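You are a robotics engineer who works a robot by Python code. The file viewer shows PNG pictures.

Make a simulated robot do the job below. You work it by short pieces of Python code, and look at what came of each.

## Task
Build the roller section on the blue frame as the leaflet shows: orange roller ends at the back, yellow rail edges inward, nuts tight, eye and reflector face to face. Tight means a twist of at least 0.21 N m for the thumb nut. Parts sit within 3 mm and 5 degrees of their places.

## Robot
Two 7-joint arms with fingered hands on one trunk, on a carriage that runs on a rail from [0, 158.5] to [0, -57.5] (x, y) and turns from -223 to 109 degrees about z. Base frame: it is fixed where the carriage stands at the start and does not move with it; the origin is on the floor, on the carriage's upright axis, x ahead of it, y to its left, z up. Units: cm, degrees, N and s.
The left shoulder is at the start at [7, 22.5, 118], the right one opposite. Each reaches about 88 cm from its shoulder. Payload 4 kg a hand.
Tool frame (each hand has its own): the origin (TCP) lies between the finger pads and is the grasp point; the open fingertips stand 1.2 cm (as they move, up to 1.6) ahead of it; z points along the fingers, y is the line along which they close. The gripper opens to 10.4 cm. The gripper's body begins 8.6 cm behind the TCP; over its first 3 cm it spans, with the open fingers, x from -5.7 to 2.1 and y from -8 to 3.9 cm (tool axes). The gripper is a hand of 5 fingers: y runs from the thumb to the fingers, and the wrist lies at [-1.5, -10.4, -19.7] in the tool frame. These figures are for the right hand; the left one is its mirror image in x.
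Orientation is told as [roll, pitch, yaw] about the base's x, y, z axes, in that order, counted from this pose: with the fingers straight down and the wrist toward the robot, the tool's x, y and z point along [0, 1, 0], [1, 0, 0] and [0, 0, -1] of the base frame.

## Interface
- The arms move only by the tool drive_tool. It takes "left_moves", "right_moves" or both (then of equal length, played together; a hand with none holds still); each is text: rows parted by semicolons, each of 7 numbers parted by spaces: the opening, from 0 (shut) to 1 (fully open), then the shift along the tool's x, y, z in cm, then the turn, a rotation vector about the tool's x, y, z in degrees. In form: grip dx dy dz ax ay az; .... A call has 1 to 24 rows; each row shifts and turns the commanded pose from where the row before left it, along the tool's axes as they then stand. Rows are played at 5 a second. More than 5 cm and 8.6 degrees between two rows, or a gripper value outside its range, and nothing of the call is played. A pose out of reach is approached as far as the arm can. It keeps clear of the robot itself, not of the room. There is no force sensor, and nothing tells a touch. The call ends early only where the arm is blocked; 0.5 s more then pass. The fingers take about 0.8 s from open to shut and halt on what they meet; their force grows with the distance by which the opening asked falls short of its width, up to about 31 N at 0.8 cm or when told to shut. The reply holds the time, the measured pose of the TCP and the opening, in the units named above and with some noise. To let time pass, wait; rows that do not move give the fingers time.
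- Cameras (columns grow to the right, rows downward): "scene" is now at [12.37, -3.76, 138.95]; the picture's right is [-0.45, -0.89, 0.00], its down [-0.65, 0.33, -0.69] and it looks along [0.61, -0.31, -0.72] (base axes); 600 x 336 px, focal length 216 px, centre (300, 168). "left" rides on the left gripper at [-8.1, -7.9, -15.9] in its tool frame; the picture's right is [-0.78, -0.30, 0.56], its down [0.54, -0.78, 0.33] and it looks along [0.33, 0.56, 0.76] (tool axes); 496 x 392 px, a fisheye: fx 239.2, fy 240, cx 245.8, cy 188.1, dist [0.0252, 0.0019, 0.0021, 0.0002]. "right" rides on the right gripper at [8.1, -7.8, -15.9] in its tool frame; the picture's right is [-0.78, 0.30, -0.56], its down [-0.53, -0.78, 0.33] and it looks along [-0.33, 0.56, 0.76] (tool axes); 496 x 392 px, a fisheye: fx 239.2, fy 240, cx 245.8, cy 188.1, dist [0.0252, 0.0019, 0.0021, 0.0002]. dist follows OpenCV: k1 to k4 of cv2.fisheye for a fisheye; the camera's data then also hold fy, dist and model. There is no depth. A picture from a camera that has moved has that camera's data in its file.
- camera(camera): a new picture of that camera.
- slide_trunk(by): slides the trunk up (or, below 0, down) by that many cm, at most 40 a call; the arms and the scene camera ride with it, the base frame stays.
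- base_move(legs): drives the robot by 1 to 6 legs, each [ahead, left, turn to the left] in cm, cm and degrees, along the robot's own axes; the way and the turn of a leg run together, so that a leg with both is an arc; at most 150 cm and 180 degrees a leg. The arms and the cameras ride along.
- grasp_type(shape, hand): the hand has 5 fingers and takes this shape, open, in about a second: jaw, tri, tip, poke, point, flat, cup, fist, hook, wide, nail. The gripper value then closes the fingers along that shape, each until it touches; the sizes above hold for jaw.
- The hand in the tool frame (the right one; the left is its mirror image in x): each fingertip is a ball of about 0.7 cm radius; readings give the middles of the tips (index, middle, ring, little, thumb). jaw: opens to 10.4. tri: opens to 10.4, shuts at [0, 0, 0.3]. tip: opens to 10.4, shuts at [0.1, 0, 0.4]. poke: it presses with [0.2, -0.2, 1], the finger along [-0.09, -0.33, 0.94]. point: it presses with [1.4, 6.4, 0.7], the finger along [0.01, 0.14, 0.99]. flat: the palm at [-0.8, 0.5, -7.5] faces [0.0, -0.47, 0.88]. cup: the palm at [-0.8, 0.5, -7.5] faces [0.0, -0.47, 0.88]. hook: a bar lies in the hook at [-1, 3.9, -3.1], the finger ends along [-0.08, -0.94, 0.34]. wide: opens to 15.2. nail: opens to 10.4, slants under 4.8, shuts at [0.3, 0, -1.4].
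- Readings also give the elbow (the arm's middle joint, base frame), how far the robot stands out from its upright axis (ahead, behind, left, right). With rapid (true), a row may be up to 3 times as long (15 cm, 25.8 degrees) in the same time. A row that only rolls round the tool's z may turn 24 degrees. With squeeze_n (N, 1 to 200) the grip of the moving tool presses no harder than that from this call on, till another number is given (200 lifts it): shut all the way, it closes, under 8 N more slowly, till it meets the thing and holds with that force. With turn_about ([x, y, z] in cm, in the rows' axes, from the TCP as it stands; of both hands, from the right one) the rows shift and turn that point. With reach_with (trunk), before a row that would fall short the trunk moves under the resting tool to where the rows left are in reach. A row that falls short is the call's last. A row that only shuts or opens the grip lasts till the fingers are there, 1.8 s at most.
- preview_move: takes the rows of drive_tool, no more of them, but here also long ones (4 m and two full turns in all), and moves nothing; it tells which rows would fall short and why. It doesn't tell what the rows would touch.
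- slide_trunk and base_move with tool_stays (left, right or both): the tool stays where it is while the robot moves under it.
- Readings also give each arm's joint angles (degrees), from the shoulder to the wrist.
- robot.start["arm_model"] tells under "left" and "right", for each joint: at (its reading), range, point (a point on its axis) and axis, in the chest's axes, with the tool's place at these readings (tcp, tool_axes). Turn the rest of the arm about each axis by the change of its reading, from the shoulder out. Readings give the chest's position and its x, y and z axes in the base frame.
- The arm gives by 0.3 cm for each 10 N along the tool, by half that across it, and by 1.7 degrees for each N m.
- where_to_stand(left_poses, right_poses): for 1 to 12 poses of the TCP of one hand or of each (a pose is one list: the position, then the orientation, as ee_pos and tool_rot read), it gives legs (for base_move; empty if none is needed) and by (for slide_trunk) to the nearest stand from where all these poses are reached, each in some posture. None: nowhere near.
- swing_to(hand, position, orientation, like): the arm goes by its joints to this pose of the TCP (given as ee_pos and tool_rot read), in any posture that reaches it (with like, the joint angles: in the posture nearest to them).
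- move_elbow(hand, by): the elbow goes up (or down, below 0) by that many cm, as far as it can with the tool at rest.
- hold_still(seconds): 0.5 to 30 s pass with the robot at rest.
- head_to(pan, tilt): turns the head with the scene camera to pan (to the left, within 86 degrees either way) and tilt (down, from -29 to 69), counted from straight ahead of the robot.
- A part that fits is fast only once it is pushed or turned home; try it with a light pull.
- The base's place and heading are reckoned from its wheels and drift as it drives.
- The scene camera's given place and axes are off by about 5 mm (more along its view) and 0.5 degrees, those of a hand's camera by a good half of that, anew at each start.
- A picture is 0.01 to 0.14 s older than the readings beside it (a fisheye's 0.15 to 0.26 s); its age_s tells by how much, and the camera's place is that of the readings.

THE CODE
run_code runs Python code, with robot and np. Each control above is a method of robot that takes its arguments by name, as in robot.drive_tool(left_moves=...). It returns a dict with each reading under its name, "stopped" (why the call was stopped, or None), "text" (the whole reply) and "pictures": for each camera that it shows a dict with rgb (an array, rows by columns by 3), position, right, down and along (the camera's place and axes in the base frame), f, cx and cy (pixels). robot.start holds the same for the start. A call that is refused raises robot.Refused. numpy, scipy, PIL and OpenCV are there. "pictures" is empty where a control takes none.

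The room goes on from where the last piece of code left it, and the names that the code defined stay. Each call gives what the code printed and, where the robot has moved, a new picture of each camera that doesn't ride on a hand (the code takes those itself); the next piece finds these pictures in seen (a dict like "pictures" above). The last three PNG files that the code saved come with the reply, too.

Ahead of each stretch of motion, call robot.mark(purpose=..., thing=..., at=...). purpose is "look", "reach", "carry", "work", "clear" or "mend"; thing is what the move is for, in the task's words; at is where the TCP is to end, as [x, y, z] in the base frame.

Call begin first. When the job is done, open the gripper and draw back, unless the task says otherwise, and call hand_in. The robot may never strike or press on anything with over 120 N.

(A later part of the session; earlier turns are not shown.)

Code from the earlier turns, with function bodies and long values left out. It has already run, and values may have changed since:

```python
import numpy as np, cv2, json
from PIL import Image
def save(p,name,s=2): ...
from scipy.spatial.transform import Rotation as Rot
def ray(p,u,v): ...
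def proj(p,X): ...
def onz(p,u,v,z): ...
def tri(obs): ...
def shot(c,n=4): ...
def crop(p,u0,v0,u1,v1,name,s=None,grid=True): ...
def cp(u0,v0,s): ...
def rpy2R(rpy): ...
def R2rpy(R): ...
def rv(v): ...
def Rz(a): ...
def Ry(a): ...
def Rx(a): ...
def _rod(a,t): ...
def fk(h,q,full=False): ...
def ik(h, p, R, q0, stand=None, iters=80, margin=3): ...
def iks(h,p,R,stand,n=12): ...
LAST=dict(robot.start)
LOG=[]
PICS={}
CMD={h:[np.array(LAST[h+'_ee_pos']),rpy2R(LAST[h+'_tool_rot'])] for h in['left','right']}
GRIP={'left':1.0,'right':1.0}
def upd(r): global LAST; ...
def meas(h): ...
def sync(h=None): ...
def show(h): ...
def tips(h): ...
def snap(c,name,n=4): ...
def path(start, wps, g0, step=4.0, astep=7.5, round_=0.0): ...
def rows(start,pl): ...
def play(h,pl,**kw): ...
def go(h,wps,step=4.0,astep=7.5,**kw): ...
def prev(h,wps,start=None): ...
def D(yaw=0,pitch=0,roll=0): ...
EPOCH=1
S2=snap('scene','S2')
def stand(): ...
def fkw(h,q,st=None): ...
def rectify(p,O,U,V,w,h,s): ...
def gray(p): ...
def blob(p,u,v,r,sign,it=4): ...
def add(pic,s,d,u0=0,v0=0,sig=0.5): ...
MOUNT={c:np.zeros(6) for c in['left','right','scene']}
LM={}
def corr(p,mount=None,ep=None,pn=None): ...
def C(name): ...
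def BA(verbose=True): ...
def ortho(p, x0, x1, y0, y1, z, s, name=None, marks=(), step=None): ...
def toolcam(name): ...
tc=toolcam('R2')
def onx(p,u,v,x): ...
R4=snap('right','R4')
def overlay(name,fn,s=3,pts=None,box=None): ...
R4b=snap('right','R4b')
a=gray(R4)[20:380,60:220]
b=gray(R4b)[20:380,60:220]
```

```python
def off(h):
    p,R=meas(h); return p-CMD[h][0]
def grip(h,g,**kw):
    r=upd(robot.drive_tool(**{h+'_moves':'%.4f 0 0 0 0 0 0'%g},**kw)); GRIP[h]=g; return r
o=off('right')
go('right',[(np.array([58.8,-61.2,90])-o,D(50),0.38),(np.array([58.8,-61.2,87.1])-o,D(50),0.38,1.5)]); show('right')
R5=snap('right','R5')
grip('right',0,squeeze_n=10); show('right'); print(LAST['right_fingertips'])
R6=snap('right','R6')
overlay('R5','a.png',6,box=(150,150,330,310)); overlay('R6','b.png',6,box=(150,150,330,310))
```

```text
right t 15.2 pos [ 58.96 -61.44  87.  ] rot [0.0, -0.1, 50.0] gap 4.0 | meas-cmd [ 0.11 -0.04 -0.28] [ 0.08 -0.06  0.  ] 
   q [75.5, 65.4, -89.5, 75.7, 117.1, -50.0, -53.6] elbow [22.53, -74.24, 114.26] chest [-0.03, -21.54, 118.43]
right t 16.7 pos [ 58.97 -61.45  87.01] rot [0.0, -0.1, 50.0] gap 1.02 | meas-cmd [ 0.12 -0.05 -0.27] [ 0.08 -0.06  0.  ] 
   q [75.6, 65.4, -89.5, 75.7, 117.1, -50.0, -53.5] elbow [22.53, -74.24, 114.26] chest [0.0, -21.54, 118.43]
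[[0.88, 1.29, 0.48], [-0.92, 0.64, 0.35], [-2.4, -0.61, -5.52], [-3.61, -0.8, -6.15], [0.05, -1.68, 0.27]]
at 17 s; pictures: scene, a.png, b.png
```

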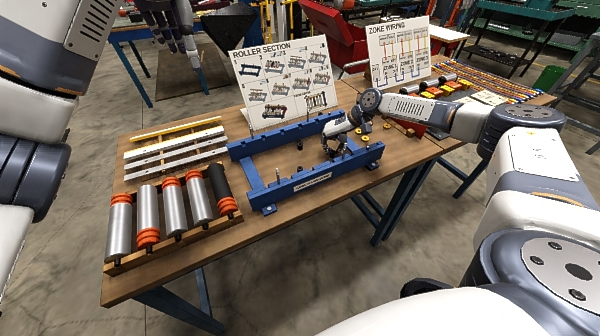

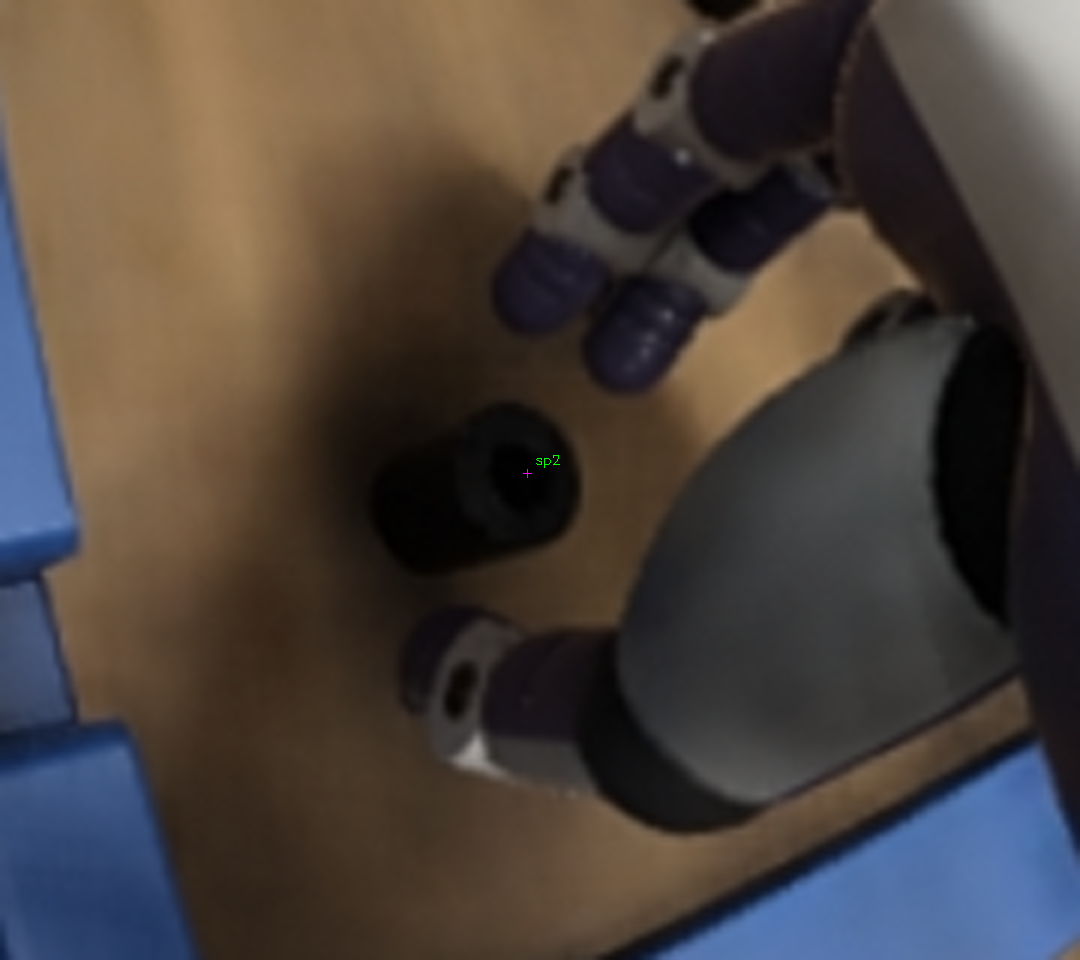

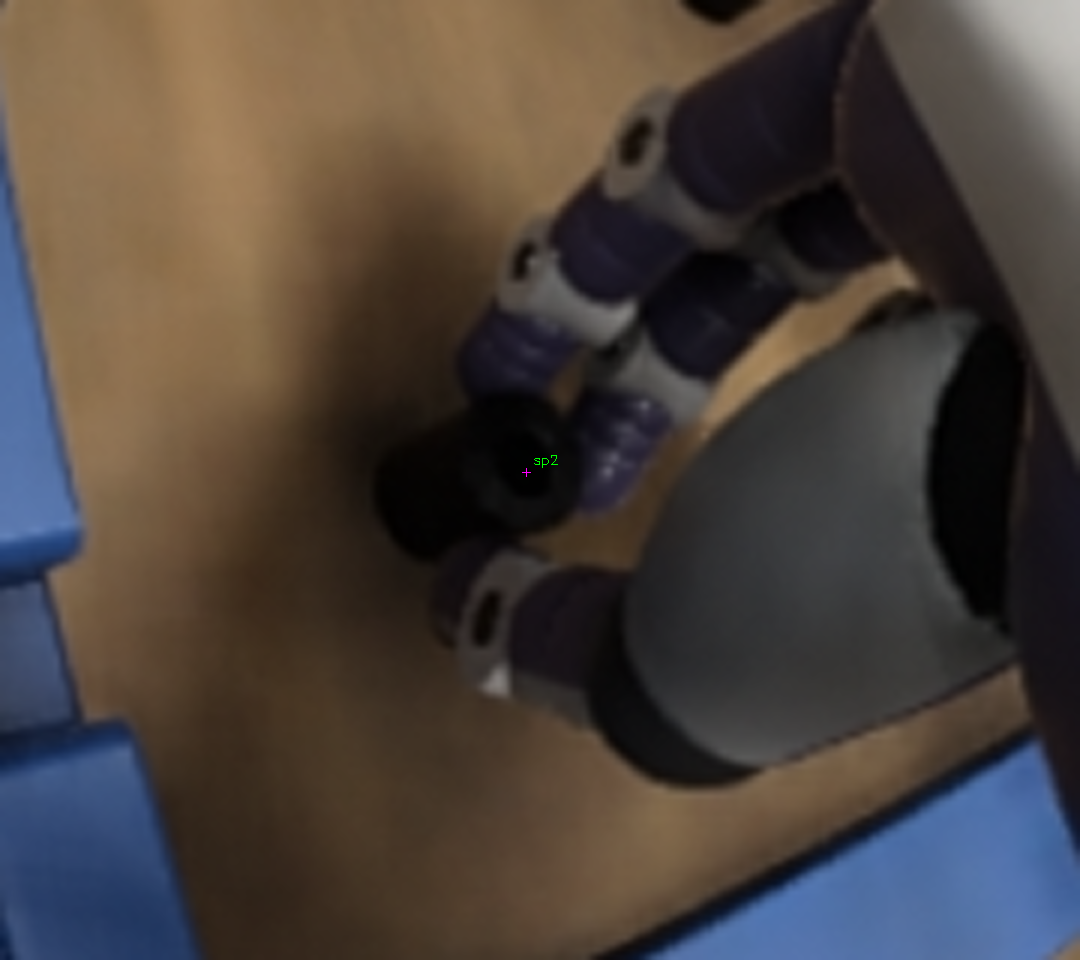

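```python
from scipy.spatial.transform import Slerp
def fpath(start,wps,g0,rad=4.0,step=4.5,astep=8.0,v0=1.5,v1=1.0,acc=1.3):
    # flowing path with rounded corners; wps (pos,R,grip)
    Pn=[np.array(start[0],float)];Rn=[start[1]];G=[g0]
    for w in wps:
        Pn.append(np.array(w[0],float));Rn.append(w[1] if w[1] is not None else Rn[-1]);G.append(w[2] if len(w)>2 and w[2] is not None else G[-1])
    n=len(Pn)-1
    def lin(i,s): return Pn[i]+(Pn[i+1]-Pn[i])*s,Rn[i]@Rot.from_rotvec(Rot.from_matrix(Rn[i].T@Rn[i+1]).as_rotvec()*s).as_matrix(),G[i]+(G[i+1]-G[i])*s
    def mix(a,b,s): return a[0]+(b[0]-a[0])*s,a[1]@Rot.from_rotvec(Rot.from_matrix(a[1].T@b[1]).as_rotvec()*s).as_matrix(),a[2]+(b[2]-a[2])*s
    L=[max(np.linalg.norm(Pn[i+1]-Pn[i]),np.degrees(Rot.from_matrix(Rn[i].T@Rn[i+1]).magnitude())*step/astep,1e-3) for i in range(n)]
    rr=[0]+[(wps[i][3] if len(wps[i])>3 else rad) for i in range(n-1)]+[0]
    dense=[]
    for i in range(n):
        a=min(rr[i]/L[i],.5 if i<n-1 else .9); b=1-min(rr[i+1]/L[i],.5 if i>0 else .9)
        for s in np.linspace(a,b,max(2,int(L[i]*(b-a)*3))): dense.append(lin(i,s))
        if i<n-1 and rr[i+1]>0:
            A=lin(i,b);M=lin(i,1);B=lin(i+1,min(rr[i+1]/L[i+1],.5 if i+1<n-1 else .9))
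            for s in np.linspace(0,1,20)[1:-1]: dense.append(mix(mix(A,M,s),mix(M,B,s),s))
    d=np.r_[0,np.cumsum([max(np.linalg.norm(b[0]-a[0]),np.degrees(Rot.from_matrix(a[1].T@b[1]).magnitude())*step/astep,1e-9) for a,b in zip(dense[:-1],dense[1:])])]
    N=1
    while True:
        v=np.minimum(np.minimum(v0+acc*np.arange(N),v1+acc*np.arange(N)[::-1]),step)
        if v.sum()>=d[-1]: break
        N+=1
    ss=np.cumsum(v)/v.sum()*d[-1]; out=[]
    for s in ss:
        j=min(max(np.searchsorted(d,s),1),len(d)-1); out.append(mix(dense[j-1],dense[j],min(1,(s-d[j-1])/(d[j]-d[j-1]))))
    return out
def flow(h,wps,check=True,rad=4.0,step=4.5,astep=8.0,v0=1.5,v1=1.0,acc=1.3,**kw):
    pl=fpath(CMD[h],wps,GRIP[h],rad,step,astep,v0,v1,acc)
    if check:
        k=int(np.ceil(len(pl)/24)); sub=pl[::-1][::k][::-1]
        t=robot.preview_move(**{h+'_moves':'; '.join(rows(CMD[h],sub))})['text']
        if 'every row is in reach' not in t: print(t); raise RuntimeError('preview')
    return play(h,pl,**kw)
def circ(h):
    t=np.array(LAST[h+'_fingertips'])[[0,1,4],:2]; A=2*(t[1:]-t[0]); c=np.linalg.solve(A,(t[1:]**2).sum(1)-(t[0]**2).sum()); return c.round(2),np.linalg.norm(t[0]-c).round(2)
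robot.mark(purpose='carry',thing='spacer, out of the frame before the rollers cover it',at=[52,-87,87.1])
o=off('right'); p=CMD['right'][0]
flow('right',[([p[0],p[1],98.5],D(50),0),([53,-82,98.5],D(5),0),([52,-87,92],D(0),0),([52,-87,88.3],D(0),0)]); show('right'); print(circ('right'))
R7=snap('right','R7'); overlay('R7','a.png')
```

```text
right t 19.8 pos [ 51.95 -87.02  88.25] rot [0.0, -0.2, 0.1] gap 0.82 | meas-cmd [-0.05 -0.02 -0.05] [ 0.  -0.2  0.1] 
   q [73.7, 82.9, -92.0, 66.3, 113.0, -38.0, -27.9] elbow [12.81, -77.6, 117.29] chest [0.04, -21.62, 119.1]
(array([ 0.45, -0.09]), np.float64(1.45))
at 20 s; pictures: scene, a.png
```

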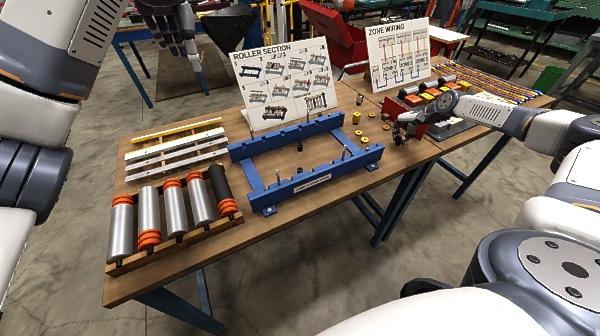

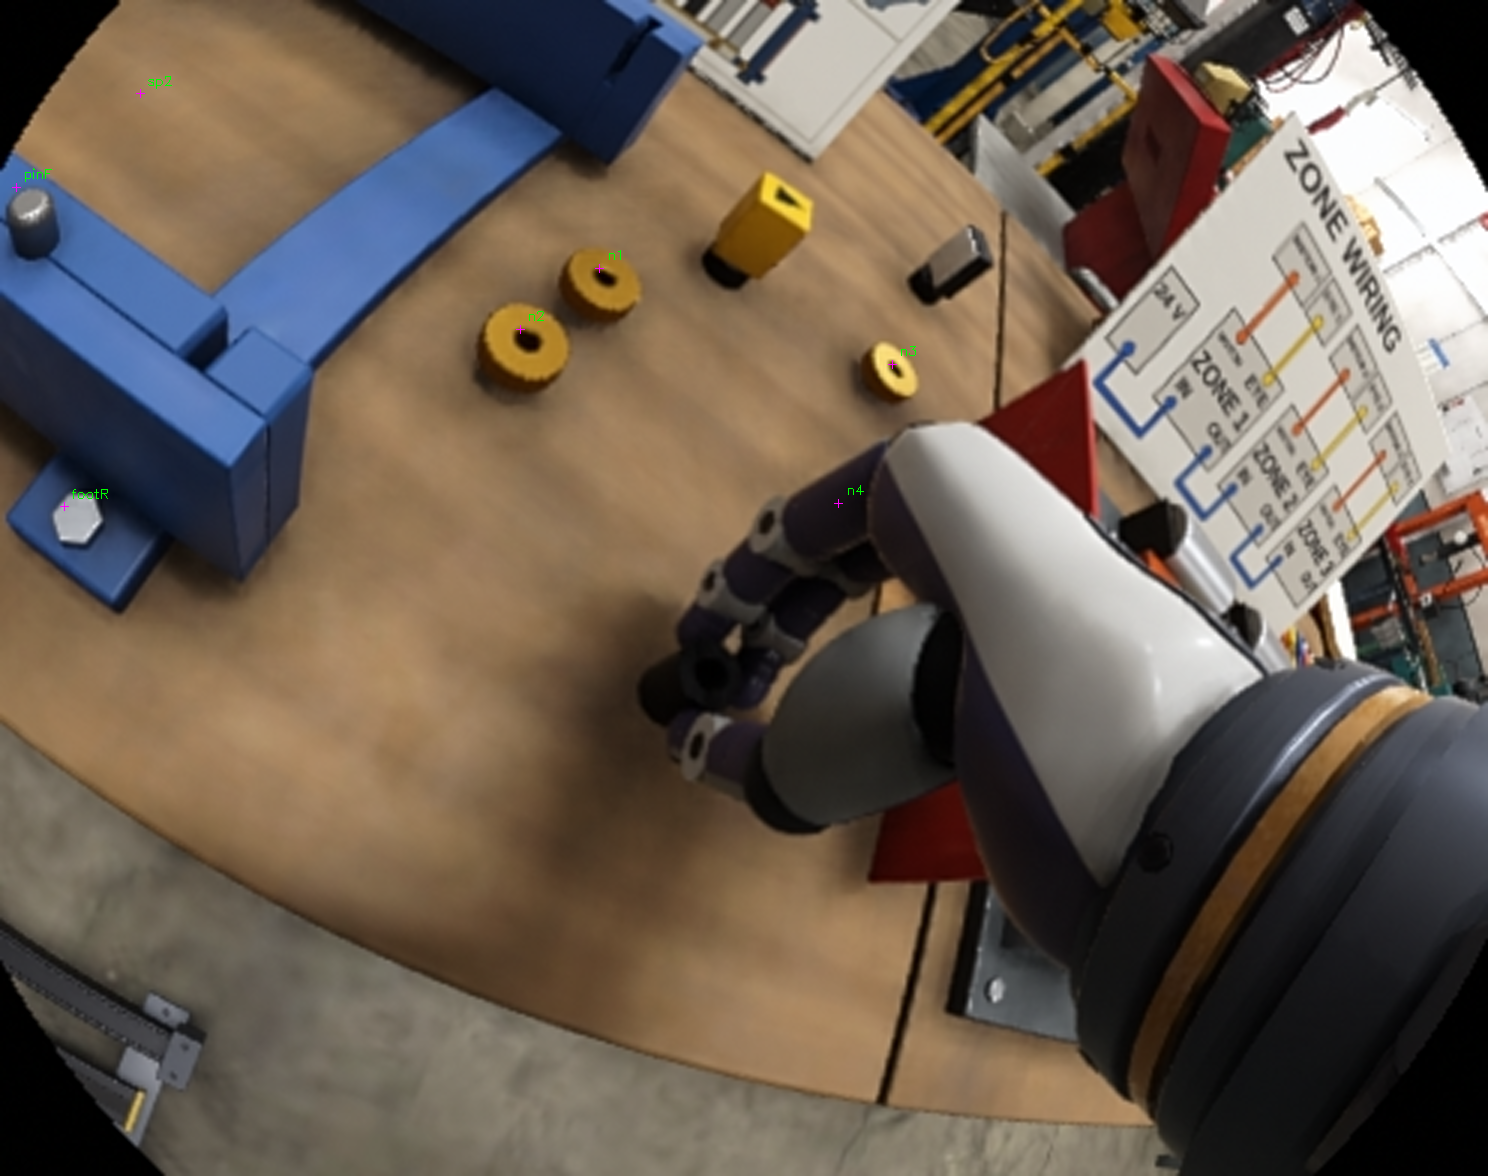

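```python
add('R7',3,dict(pinF=(31,204),footR=(77,519,11),n1=(604,275,-6),n2=(528,339,-6),n3=(895,369,-4)))
overlay('R5','a.png')
for r in LOG:
    if 'right_joint angles' in r:
        c=r['chest position']; p,R,_=fkw('right',r['right_joint angles'],(c[1],0,c[2]))
        print(r['time'],(np.array(r['right_ee_pos'])-p).round(2),np.degrees(Rot.from_matrix(rpy2R(r['right_tool_rot'])@R.T).as_rotvec()).round(2),r['chest axes'][2],r['chest axes'][0])
BA()
```

```text
2.4 [ 0.05 -0.12 -0.07] [-0.    0.05  0.  ] [0.0, 0.0007, 1.0] [1.0, 0.0, 0.0]
3.3 [-0.    0.06 -0.15] [-0.    0.05  0.  ] [0.0, 0.0, 1.0] [1.0, 0.0, 0.0]
5.6 [-0.02  0.16 -0.02] [-0.07  0.07 -0.  ] [0.0002, 0.0001, 1.0] [1.0, 0.0, -0.0002]
11.0 [-0.1  -0.23  0.11] [-0.04 -0.04  0.09] [-0.0001, 0.0, 1.0] [1.0, 0.0, 0.0001]
12.9 [ 0.02 -0.2  -0.05] [-0.09  0.05 -0.07] [0.0, 0.0, 1.0] [1.0, -0.0001, 0.0]
13.4 [-0.01 -0.18 -0.07] [0.06 0.1  0.07] [0.0001, 0.0, 1.0] [1.0, 0.0, -0.0001]
13.9 [-0.01 -0.11 -0.08] [0.11 0.15 0.09] [0.0, 0.0, 1.0] [1.0, 0.0, 0.0]
15.2 [ 0.   -0.03 -0.03] [ 0.12  0.05 -0.05] [-0.0001, 0.0, 1.0] [1.0, 0.0, 0.0001]
16.7 [-0.04 -0.04 -0.11] [0.08 0.1  0.03] [0.0001, -0.0001, 1.0] [1.0, 0.0, -0.0001]
19.8 [-0.07  0.09  0.02] [-0.14 -0.   -0.01] [0.0, 0.0001, 1.0] [1.0, 0.0, 0.0]
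cost 181.79884384605882 242
left [-0.1   0.02  0.34 -0.07 -0.14  0.09] [0.18 0.18 0.21 0.17 0.16 0.14]
right [0.35 0.17 0.02 0.01 0.16 0.31] [0.15 0.11 0.2  0.08 0.1  0.11]
scene [-0.33  0.04  0.26 -0.06 -0.24  0.49] [0.16 0.23 0.21 0.15 0.13 0.13]
ep 0 [-0.01  0.    0.02] [0.09 0.11 0.07]
sp3 [ 56.94 -47.14  87.4 ] [0.1  0.1  0.27] 8
sp1 [ 67.63 -52.64  87.54] [0.15 0.11 0.31] 7
sp2 [ 58.8  -61.33  87.25] [0.11 0.1  0.28] 8
footL [ 47.49 -32.5   86.51] [0.11 0.09 0.26] 8
footR [ 47.53 -70.52  86.42] [0.09 0.09 0.25] 8
pinF [ 50.05 -68.31  93.35] [0.09 0.09 0.25] 8
sFLb [ 49.93 -37.01  92.54] [0.1  0.1  0.26] 5
sFLt [ 50.11 -37.06  98.28] [0.1  0.09 0.26] 7
sFRt [ 50.04 -58.61  98.34] [0.09 0.09 0.25] 7
sBLt [ 72.82 -36.96  98.37] [0.13 0.11 0.26] 7
sBLb [ 72.79 -37.    92.55] [0.15 0.12 0.29] 5
sBRb [ 72.82 -58.62  92.63] [0.24 0.14 0.38] 4
n1 [ 65.09 -78.08  86.25] [0.12 0.11 0.26] 7
n2 [ 60.34 -77.37  86.24] [0.11 0.1  0.26] 7
n3 [ 72.92 -91.45  86.21] [0.17 0.15 0.28] 4
n4 [ 62.7  -90.57  86.22] [0.14 0.17 0.3 ] 5
h1L [79.16 -1.71 87.29] [0.19 0.18 0.3 ] 4
h1R [ 78.52 -23.36  87.18] [0.16 0.13 0.28] 7
h2L [84.94 -1.55 87.16] [0.2  0.19 0.3 ] 5
h2R [ 84.89 -23.19  87.21] [0.17 0.14 0.29] 5
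h3L [90.03 -1.54 87.99] [0.23 0.2  0.32] 4
h3R [ 90.09 -23.13  87.91] [0.19 0.15 0.3 ] 5
lTL [101.27 -40.67 111.6 ] [0.26 0.16 0.27] 6
lBL [ 86.66 -40.96  85.46] [0.19 0.13 0.3 ] 9
lTR [102.01 -82.48 111.52] [0.5  0.32 0.32] 6
sBRt [ 73.13 -58.72  97.95] [0.21 0.14 0.33] 4
L0 rms 0.22 [ 0.02  0.01 -0.    0.04 -0.05  0.  ] []
L1 rms 0.59 [-0.02 -0.01  0.   -0.02  0.06 -0.  ] [('h1R', [-2.1, 0.2]), ('lBL', [-0.5, 1.3])]
R0 rms 0.25 [-0.02 -0.02  0.01 -0.11  0.01  0.02] []
R1 rms 0.47 [-0.04 -0.04  0.02 -0.07  0.02 -0.02] [('lBL', [-0.2, -1.0]), ('sBRt', [1.6, -1.3])]
R2 rms 0.31 [-0.    0.05  0.01 -0.19  0.21  0.01] [('sFLt', [-0.4, -1.2])]
R3 rms 0.41 [ 0.04 -0.06 -0.04  0.16 -0.22  0.07] [('sFLb', [0.6, 1.1]), ('lTR', [0.4, 1.4])]
R4b rms 0.33 [ 0.01 -0.01 -0.05  0.07  0.03 -0.13] [('sBLt', [1.2, -0.0])]
R7 rms 0.15 [ 0.01  0.08  0.06  0.08 -0.05  0.04] []
S0 rms 0.2 [-0.    0.01  0.01 -0.   -0.01  0.  ] []
S1 rms 0.21 [ 0.01 -0.01 -0.01  0.02  0.   -0.01] []
at 20 s; pictures: a.png
```

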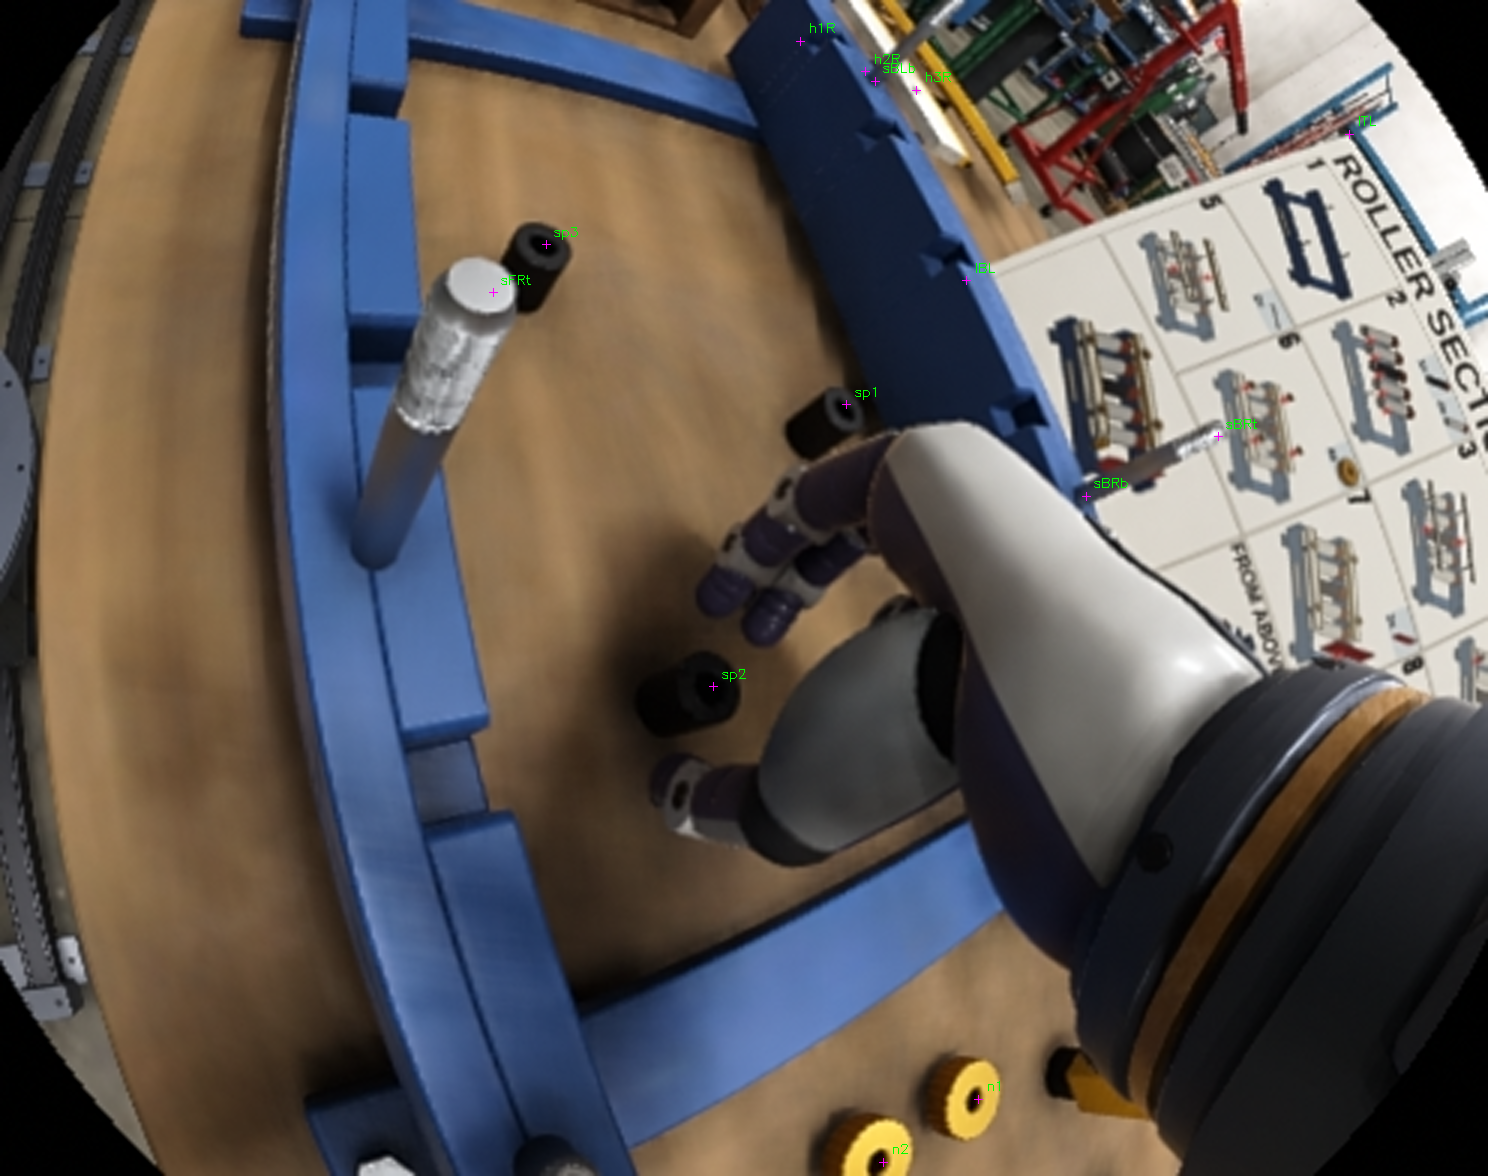

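```python
add('R5',3,dict(sFRt=(479,286),sp3=(539,248),sp1=(840,409),sp2=(707,688),n1=(973,1101,-6),lTL=(1347,135),sBRt=(1224,433)))
go('right',[([52,-87,87.0],D(0),0,0.7)]); show('right')
robot.mark(purpose='clear',thing='spacer',at=[52,-87,95])
grip('right',0.33); show('right')
R8=snap('right','R8'); crop(R8,150,150,330,310,'b.png',5)
BA(False); print(LM['sp3'],LM['sp1'],MOUNT['right'])
robot.mark(purpose='reach',thing='second spacer inside the frame',at=[56.9,-47.1,87])
t=LM['sp3']
flow('right',[([52,-87,101],D(0),0.33),([57.5,-66,103],D(25),0.33),([t[0],t[1],103],D(50),0.33),([t[0],t[1],91],D(50),0.33)]); show('right')
R9=snap('right','R9'); overlay('R9','a.png')
```

```text
right t 20.7 pos [ 51.97 -87.01  87.02] rot [-0.1, -0.3, 0.1] gap 0.82 | meas-cmd [-0.03 -0.01  0.02] [-0.1 -0.3  0.1] 
   q [72.5, 82.7, -91.2, 66.2, 113.2, -37.4, -28.1] elbow [13.17, -77.82, 116.13] chest [-0.07, -21.58, 118.35]
right t 22.2 pos [ 52.1  -87.04  87.  ] rot [-0.1, -0.2, 0.1] gap 3.34 | meas-cmd [ 0.1  -0.04  0.  ] [-0.1 -0.2  0.1] 
   q [72.4, 82.6, -91.3, 66.2, 113.2, -37.4, -28.1] elbow [13.17, -77.82, 116.13] chest [-0.05, -21.6, 118.35]
[ 56.8940015  -47.19289794  87.34533352] [ 67.63823608 -52.71593049  87.40969475] [ 0.38749499  0.21556919  0.03865063 -0.00961122  0.13805256  0.31055108]
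right t 26.1 pos [ 56.94 -46.94  91.06] rot [0.0, 0.2, 50.0] gap 3.33 | meas-cmd [0.05 0.25 0.06] [-0.15  0.13  0.  ] 
   q [76.6, 61.4, -85.2, 97.4, 93.6, -48.4, -18.6] elbow [24.79, -73.15, 114.39] chest [0.02, -21.6, 118.61]
at 26 s; pictures: scene, b.png, a.png
```

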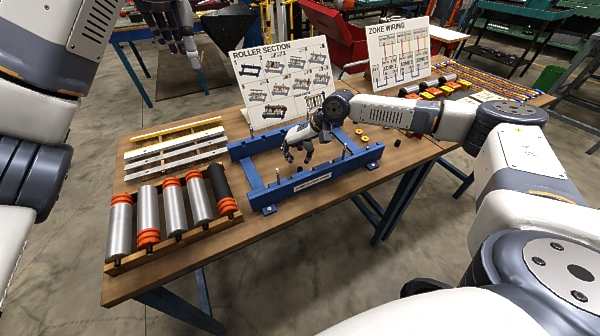

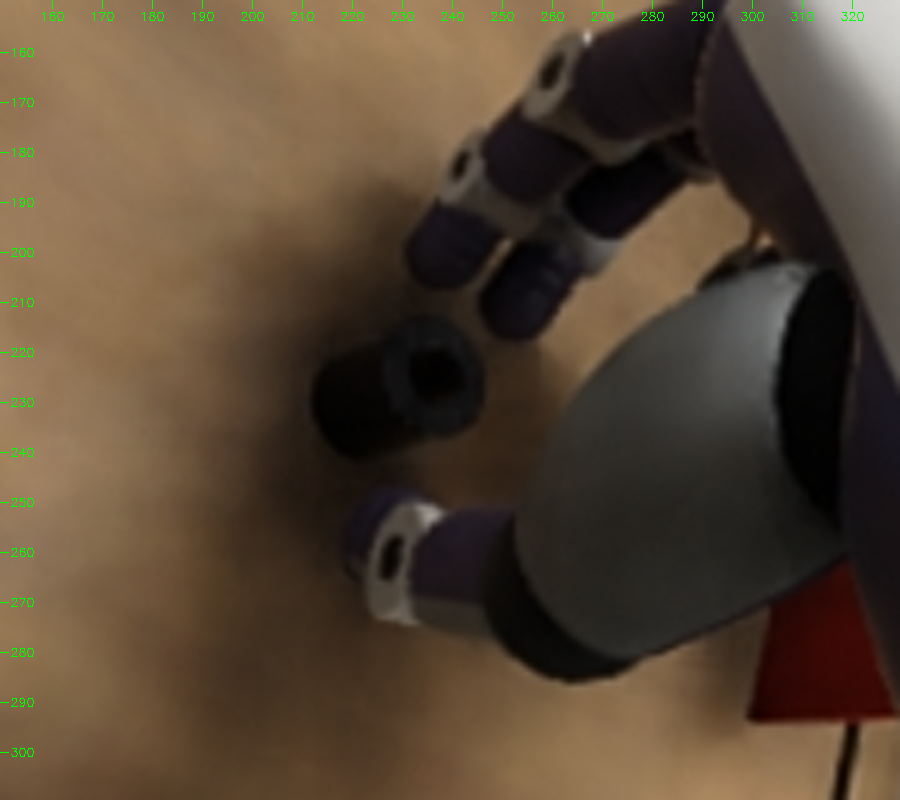

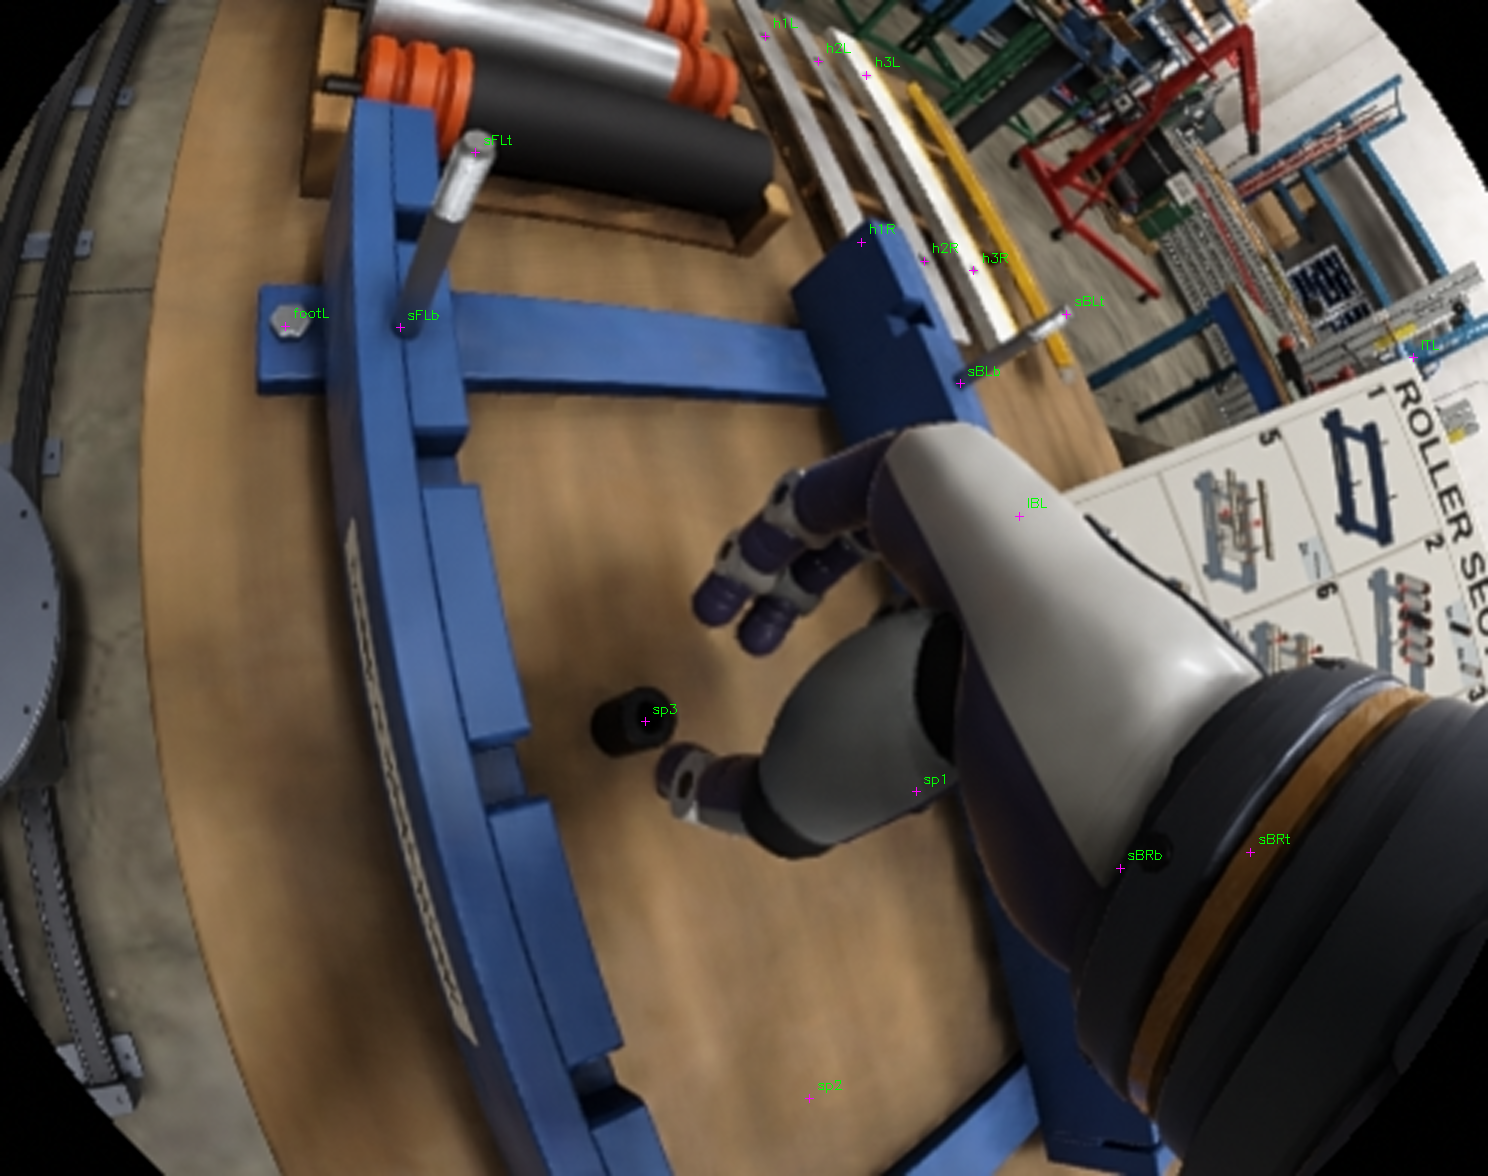

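```python
def px(x,y,s=3,u0=0,v0=0): return (u0+x/s-.5,v0+y/s-.5)
t=onz(C('R9'),*px(649,714),87.35); print(t)
add('R9',3,dict(sp3=(649,714),footL=(290,320,8),sFLt=(478,143),sBLt=(1067,314),lTL=(1411,360),sFLb=(406,328)))
o=off('right')*0.5
go('right',[(np.array([t[0],t[1],86.9])-o,D(50),0.33,1.5)]); show('right')
R10=snap('right','R10')
print(onz(C('R10'),*proj(C('R10'),t),87.35))
overlay('R10','a.png',6,box=(150,150,330,310),pts={'t':t,'tcp':np.r_[meas('right')[0][:2],87.35]})
```

```text
[ 57.08395039 -46.9889031   87.35      ]
blob far R9 footL
right t 27.2 pos [ 56.97 -47.02  87.15] rot [0.0, 0.2, 50.0] gap 3.33 | meas-cmd [-0.09  0.1   0.28] [-0.15  0.13  0.  ] 
   q [74.1, 60.2, -88.1, 95.2, 93.2, -43.6, -20.5] elbow [25.02, -72.67, 113.04] chest [0.1, -21.52, 118.44]
[ 57.08395039 -46.9889031   87.35      ]
at 27 s; pictures: scene, a.png
```

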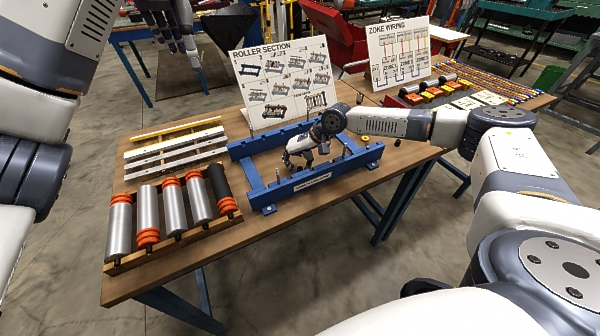

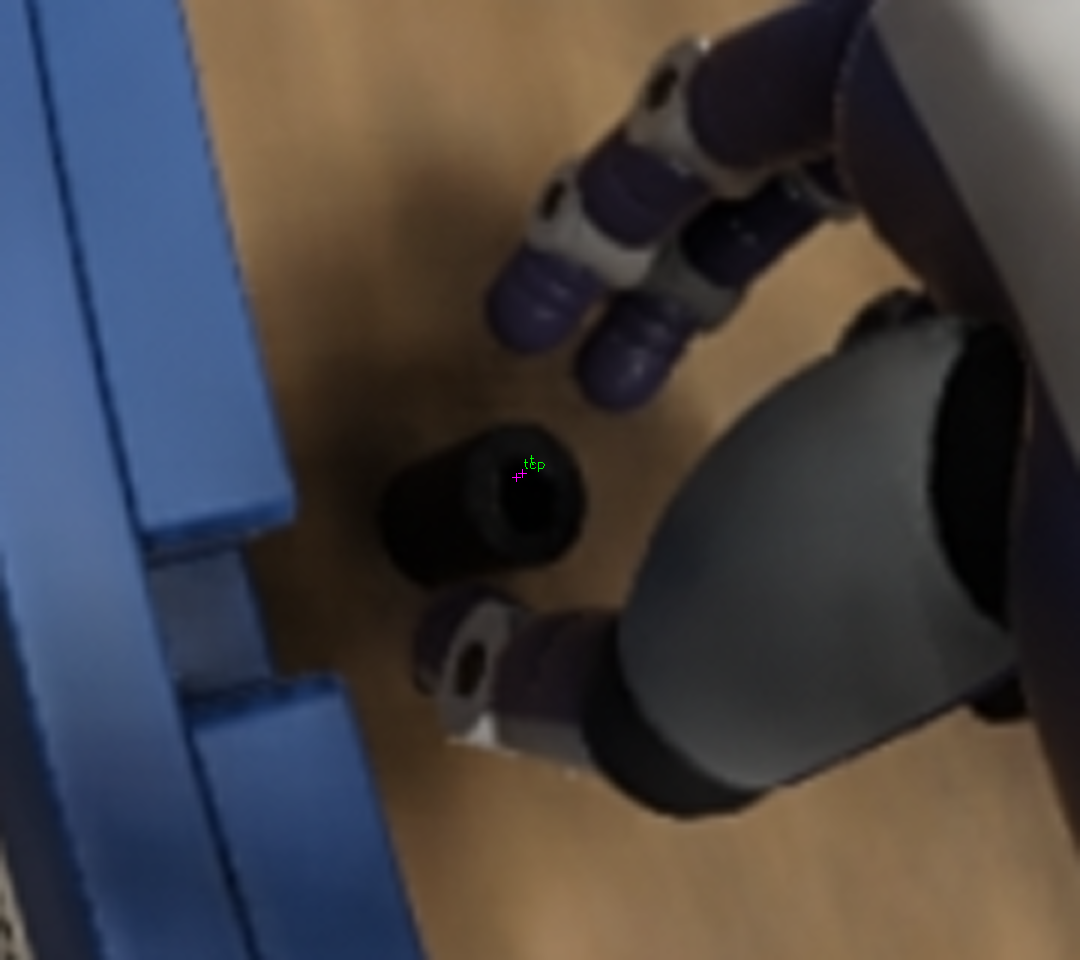

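```python
def snap(c,name,n=4):
    p=shot(c,n); p['cam']=c; p['read']=dict(LAST); p['epoch']=EPOCH; p['cmd']={h:[CMD[h][0].copy(),CMD[h][1].copy()] for h in CMD}; PICS[name]=p; return p
grip('right',0,squeeze_n=8); show('right'); print(LAST['right_fingertips'],circ('right'))
R11=snap('right','R11'); crop(R11,150,150,330,310,'b.png',5)
zg=meas('right')[0][2]
if LAST['right_finger_gap']>0.7:
    robot.mark(purpose='carry',thing='second spacer, out of the frame',at=[52,-83,87.1])
    p=CMD['right'][0]
    flow('right',[([p[0],p[1],102.5],D(50),0),([57,-68,102.5],D(25),0),([52,-83,99],D(0),0),([52,-83,88.3],D(0),0)]); show('right'); print(circ('right'))
    R12=snap('right','R12'); overlay('R12','a.png')
```

```text
right t 28.6 pos [ 56.96 -47.04  87.16] rot [0.0, 0.2, 50.0] gap 1.24 | meas-cmd [-0.1   0.08  0.29] [-0.15  0.13  0.  ] 
   q [74.1, 60.3, -88.1, 95.3, 93.1, -43.6, -20.5] elbow [25.02, -72.67, 113.04] chest [0.1, -21.52, 118.44]
[[0.95, 1.68, 0.33], [-0.86, 1.09, 0.41], [-2.52, -0.69, -5.76], [-3.61, -0.82, -6.32], [0.11, -1.31, 0.29]] (array([0.43, 0.21]), np.float64(1.56))
right t 32.4 pos [ 51.88 -83.06  88.45] rot [-0.1, 0.1, 0.2] gap 1.18 | meas-cmd [-0.12 -0.06  0.15] [-0.1  0.1  0.2] 
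   q [65.0, 85.3, -81.0, 77.0, 100.3, -37.8, -14.0] elbow [11.51, -77.8, 117.0] chest [-0.08, -21.6, 118.59]
(array([0.55, 0.22]), np.float64(1.51))
at 32 s; pictures: scene, b.png, a.png
```

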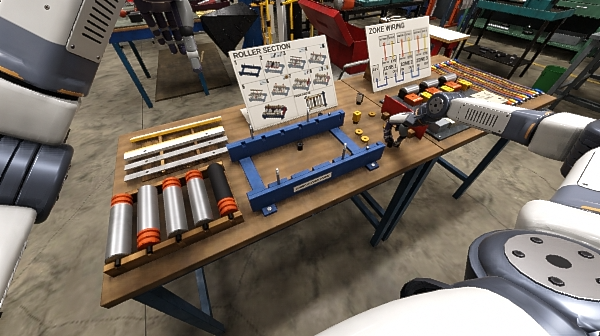

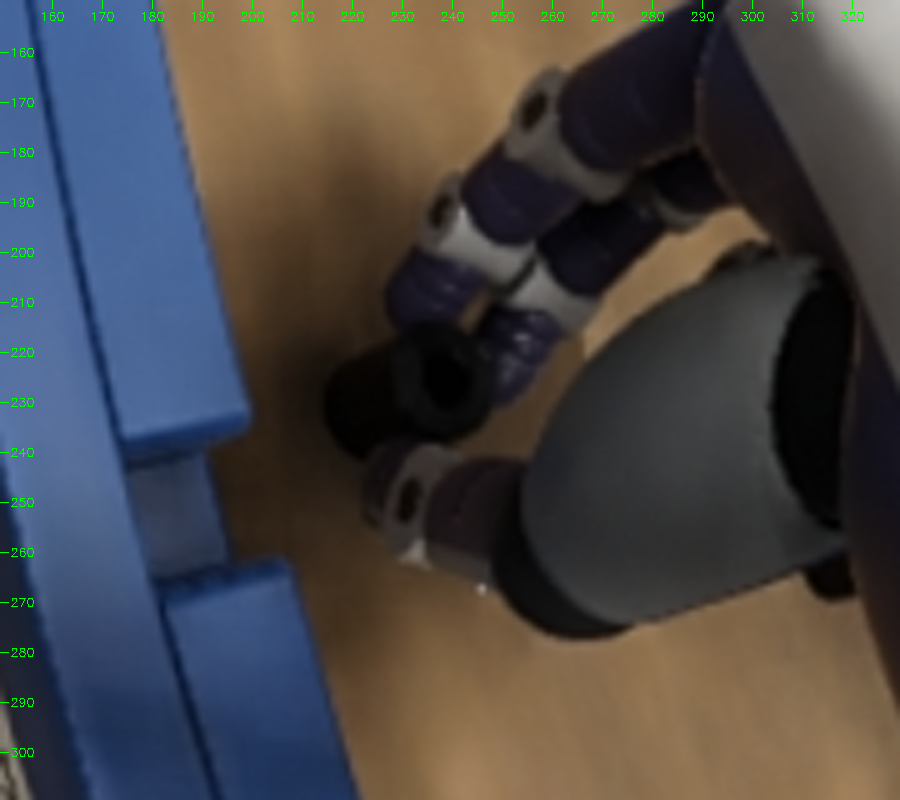

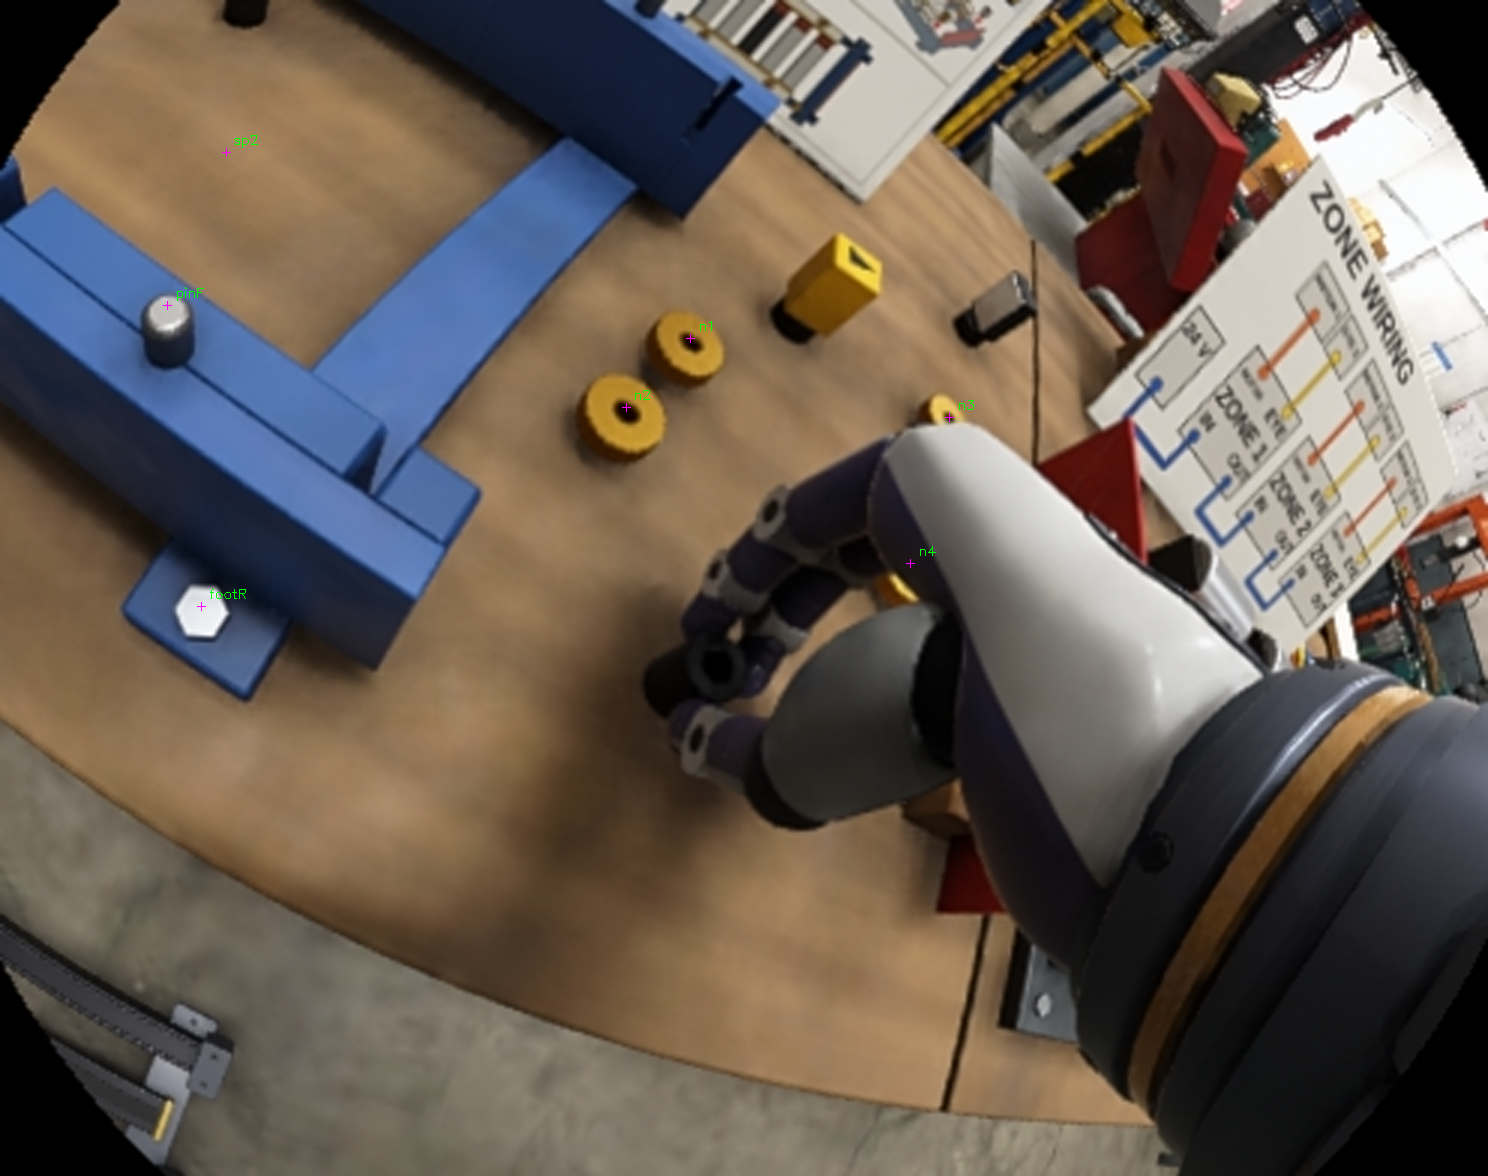

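```python
go('right',[([52,-83,86.9],D(0),0,0.7)]); show('right')
robot.mark(purpose='clear',thing='second spacer',at=[52,-83,95])
grip('right',0.33)
R13=snap('right','R13'); crop(R13,150,150,330,310,'b.png',5)
robot.mark(purpose='reach',thing='third spacer inside the frame',at=[67.6,-52.7,87])
t=LM['sp1']
flow('right',[([52,-83,101],D(0),0.33),([61,-66,102],D(-40),0.33),([t[0]-.5,t[1],101],D(-78),0.33),([t[0],t[1],92],D(-78),0.33)]); show('right')
R14=snap('right','R14'); overlay('R14','a.png')
```

```text
right t 33.3 pos [ 51.9  -83.04  87.01] rot [-0.2, 0.1, 0.1] gap 1.21 | meas-cmd [-0.1  -0.04  0.11] [-0.2  0.1  0.1] 
   q [63.7, 84.5, -81.5, 75.9, 101.2, -36.0, -15.0] elbow [12.06, -77.81, 116.62] chest [-0.09, -21.58, 118.59]
right t 38.8 pos [ 67.61 -52.73  92.15] rot [-0.1, 0.1, -78.0] gap 3.46 | meas-cmd [-0.03 -0.01  0.15] [0.08 0.12 0.  ] 
   q [76.2, 30.1, -77.2, 66.3, 42.1, -103.9, 108.3] elbow [36.49, -59.62, 111.96] chest [-0.07, -21.69, 118.74]
at 39 s; pictures: scene, b.png, a.png
```

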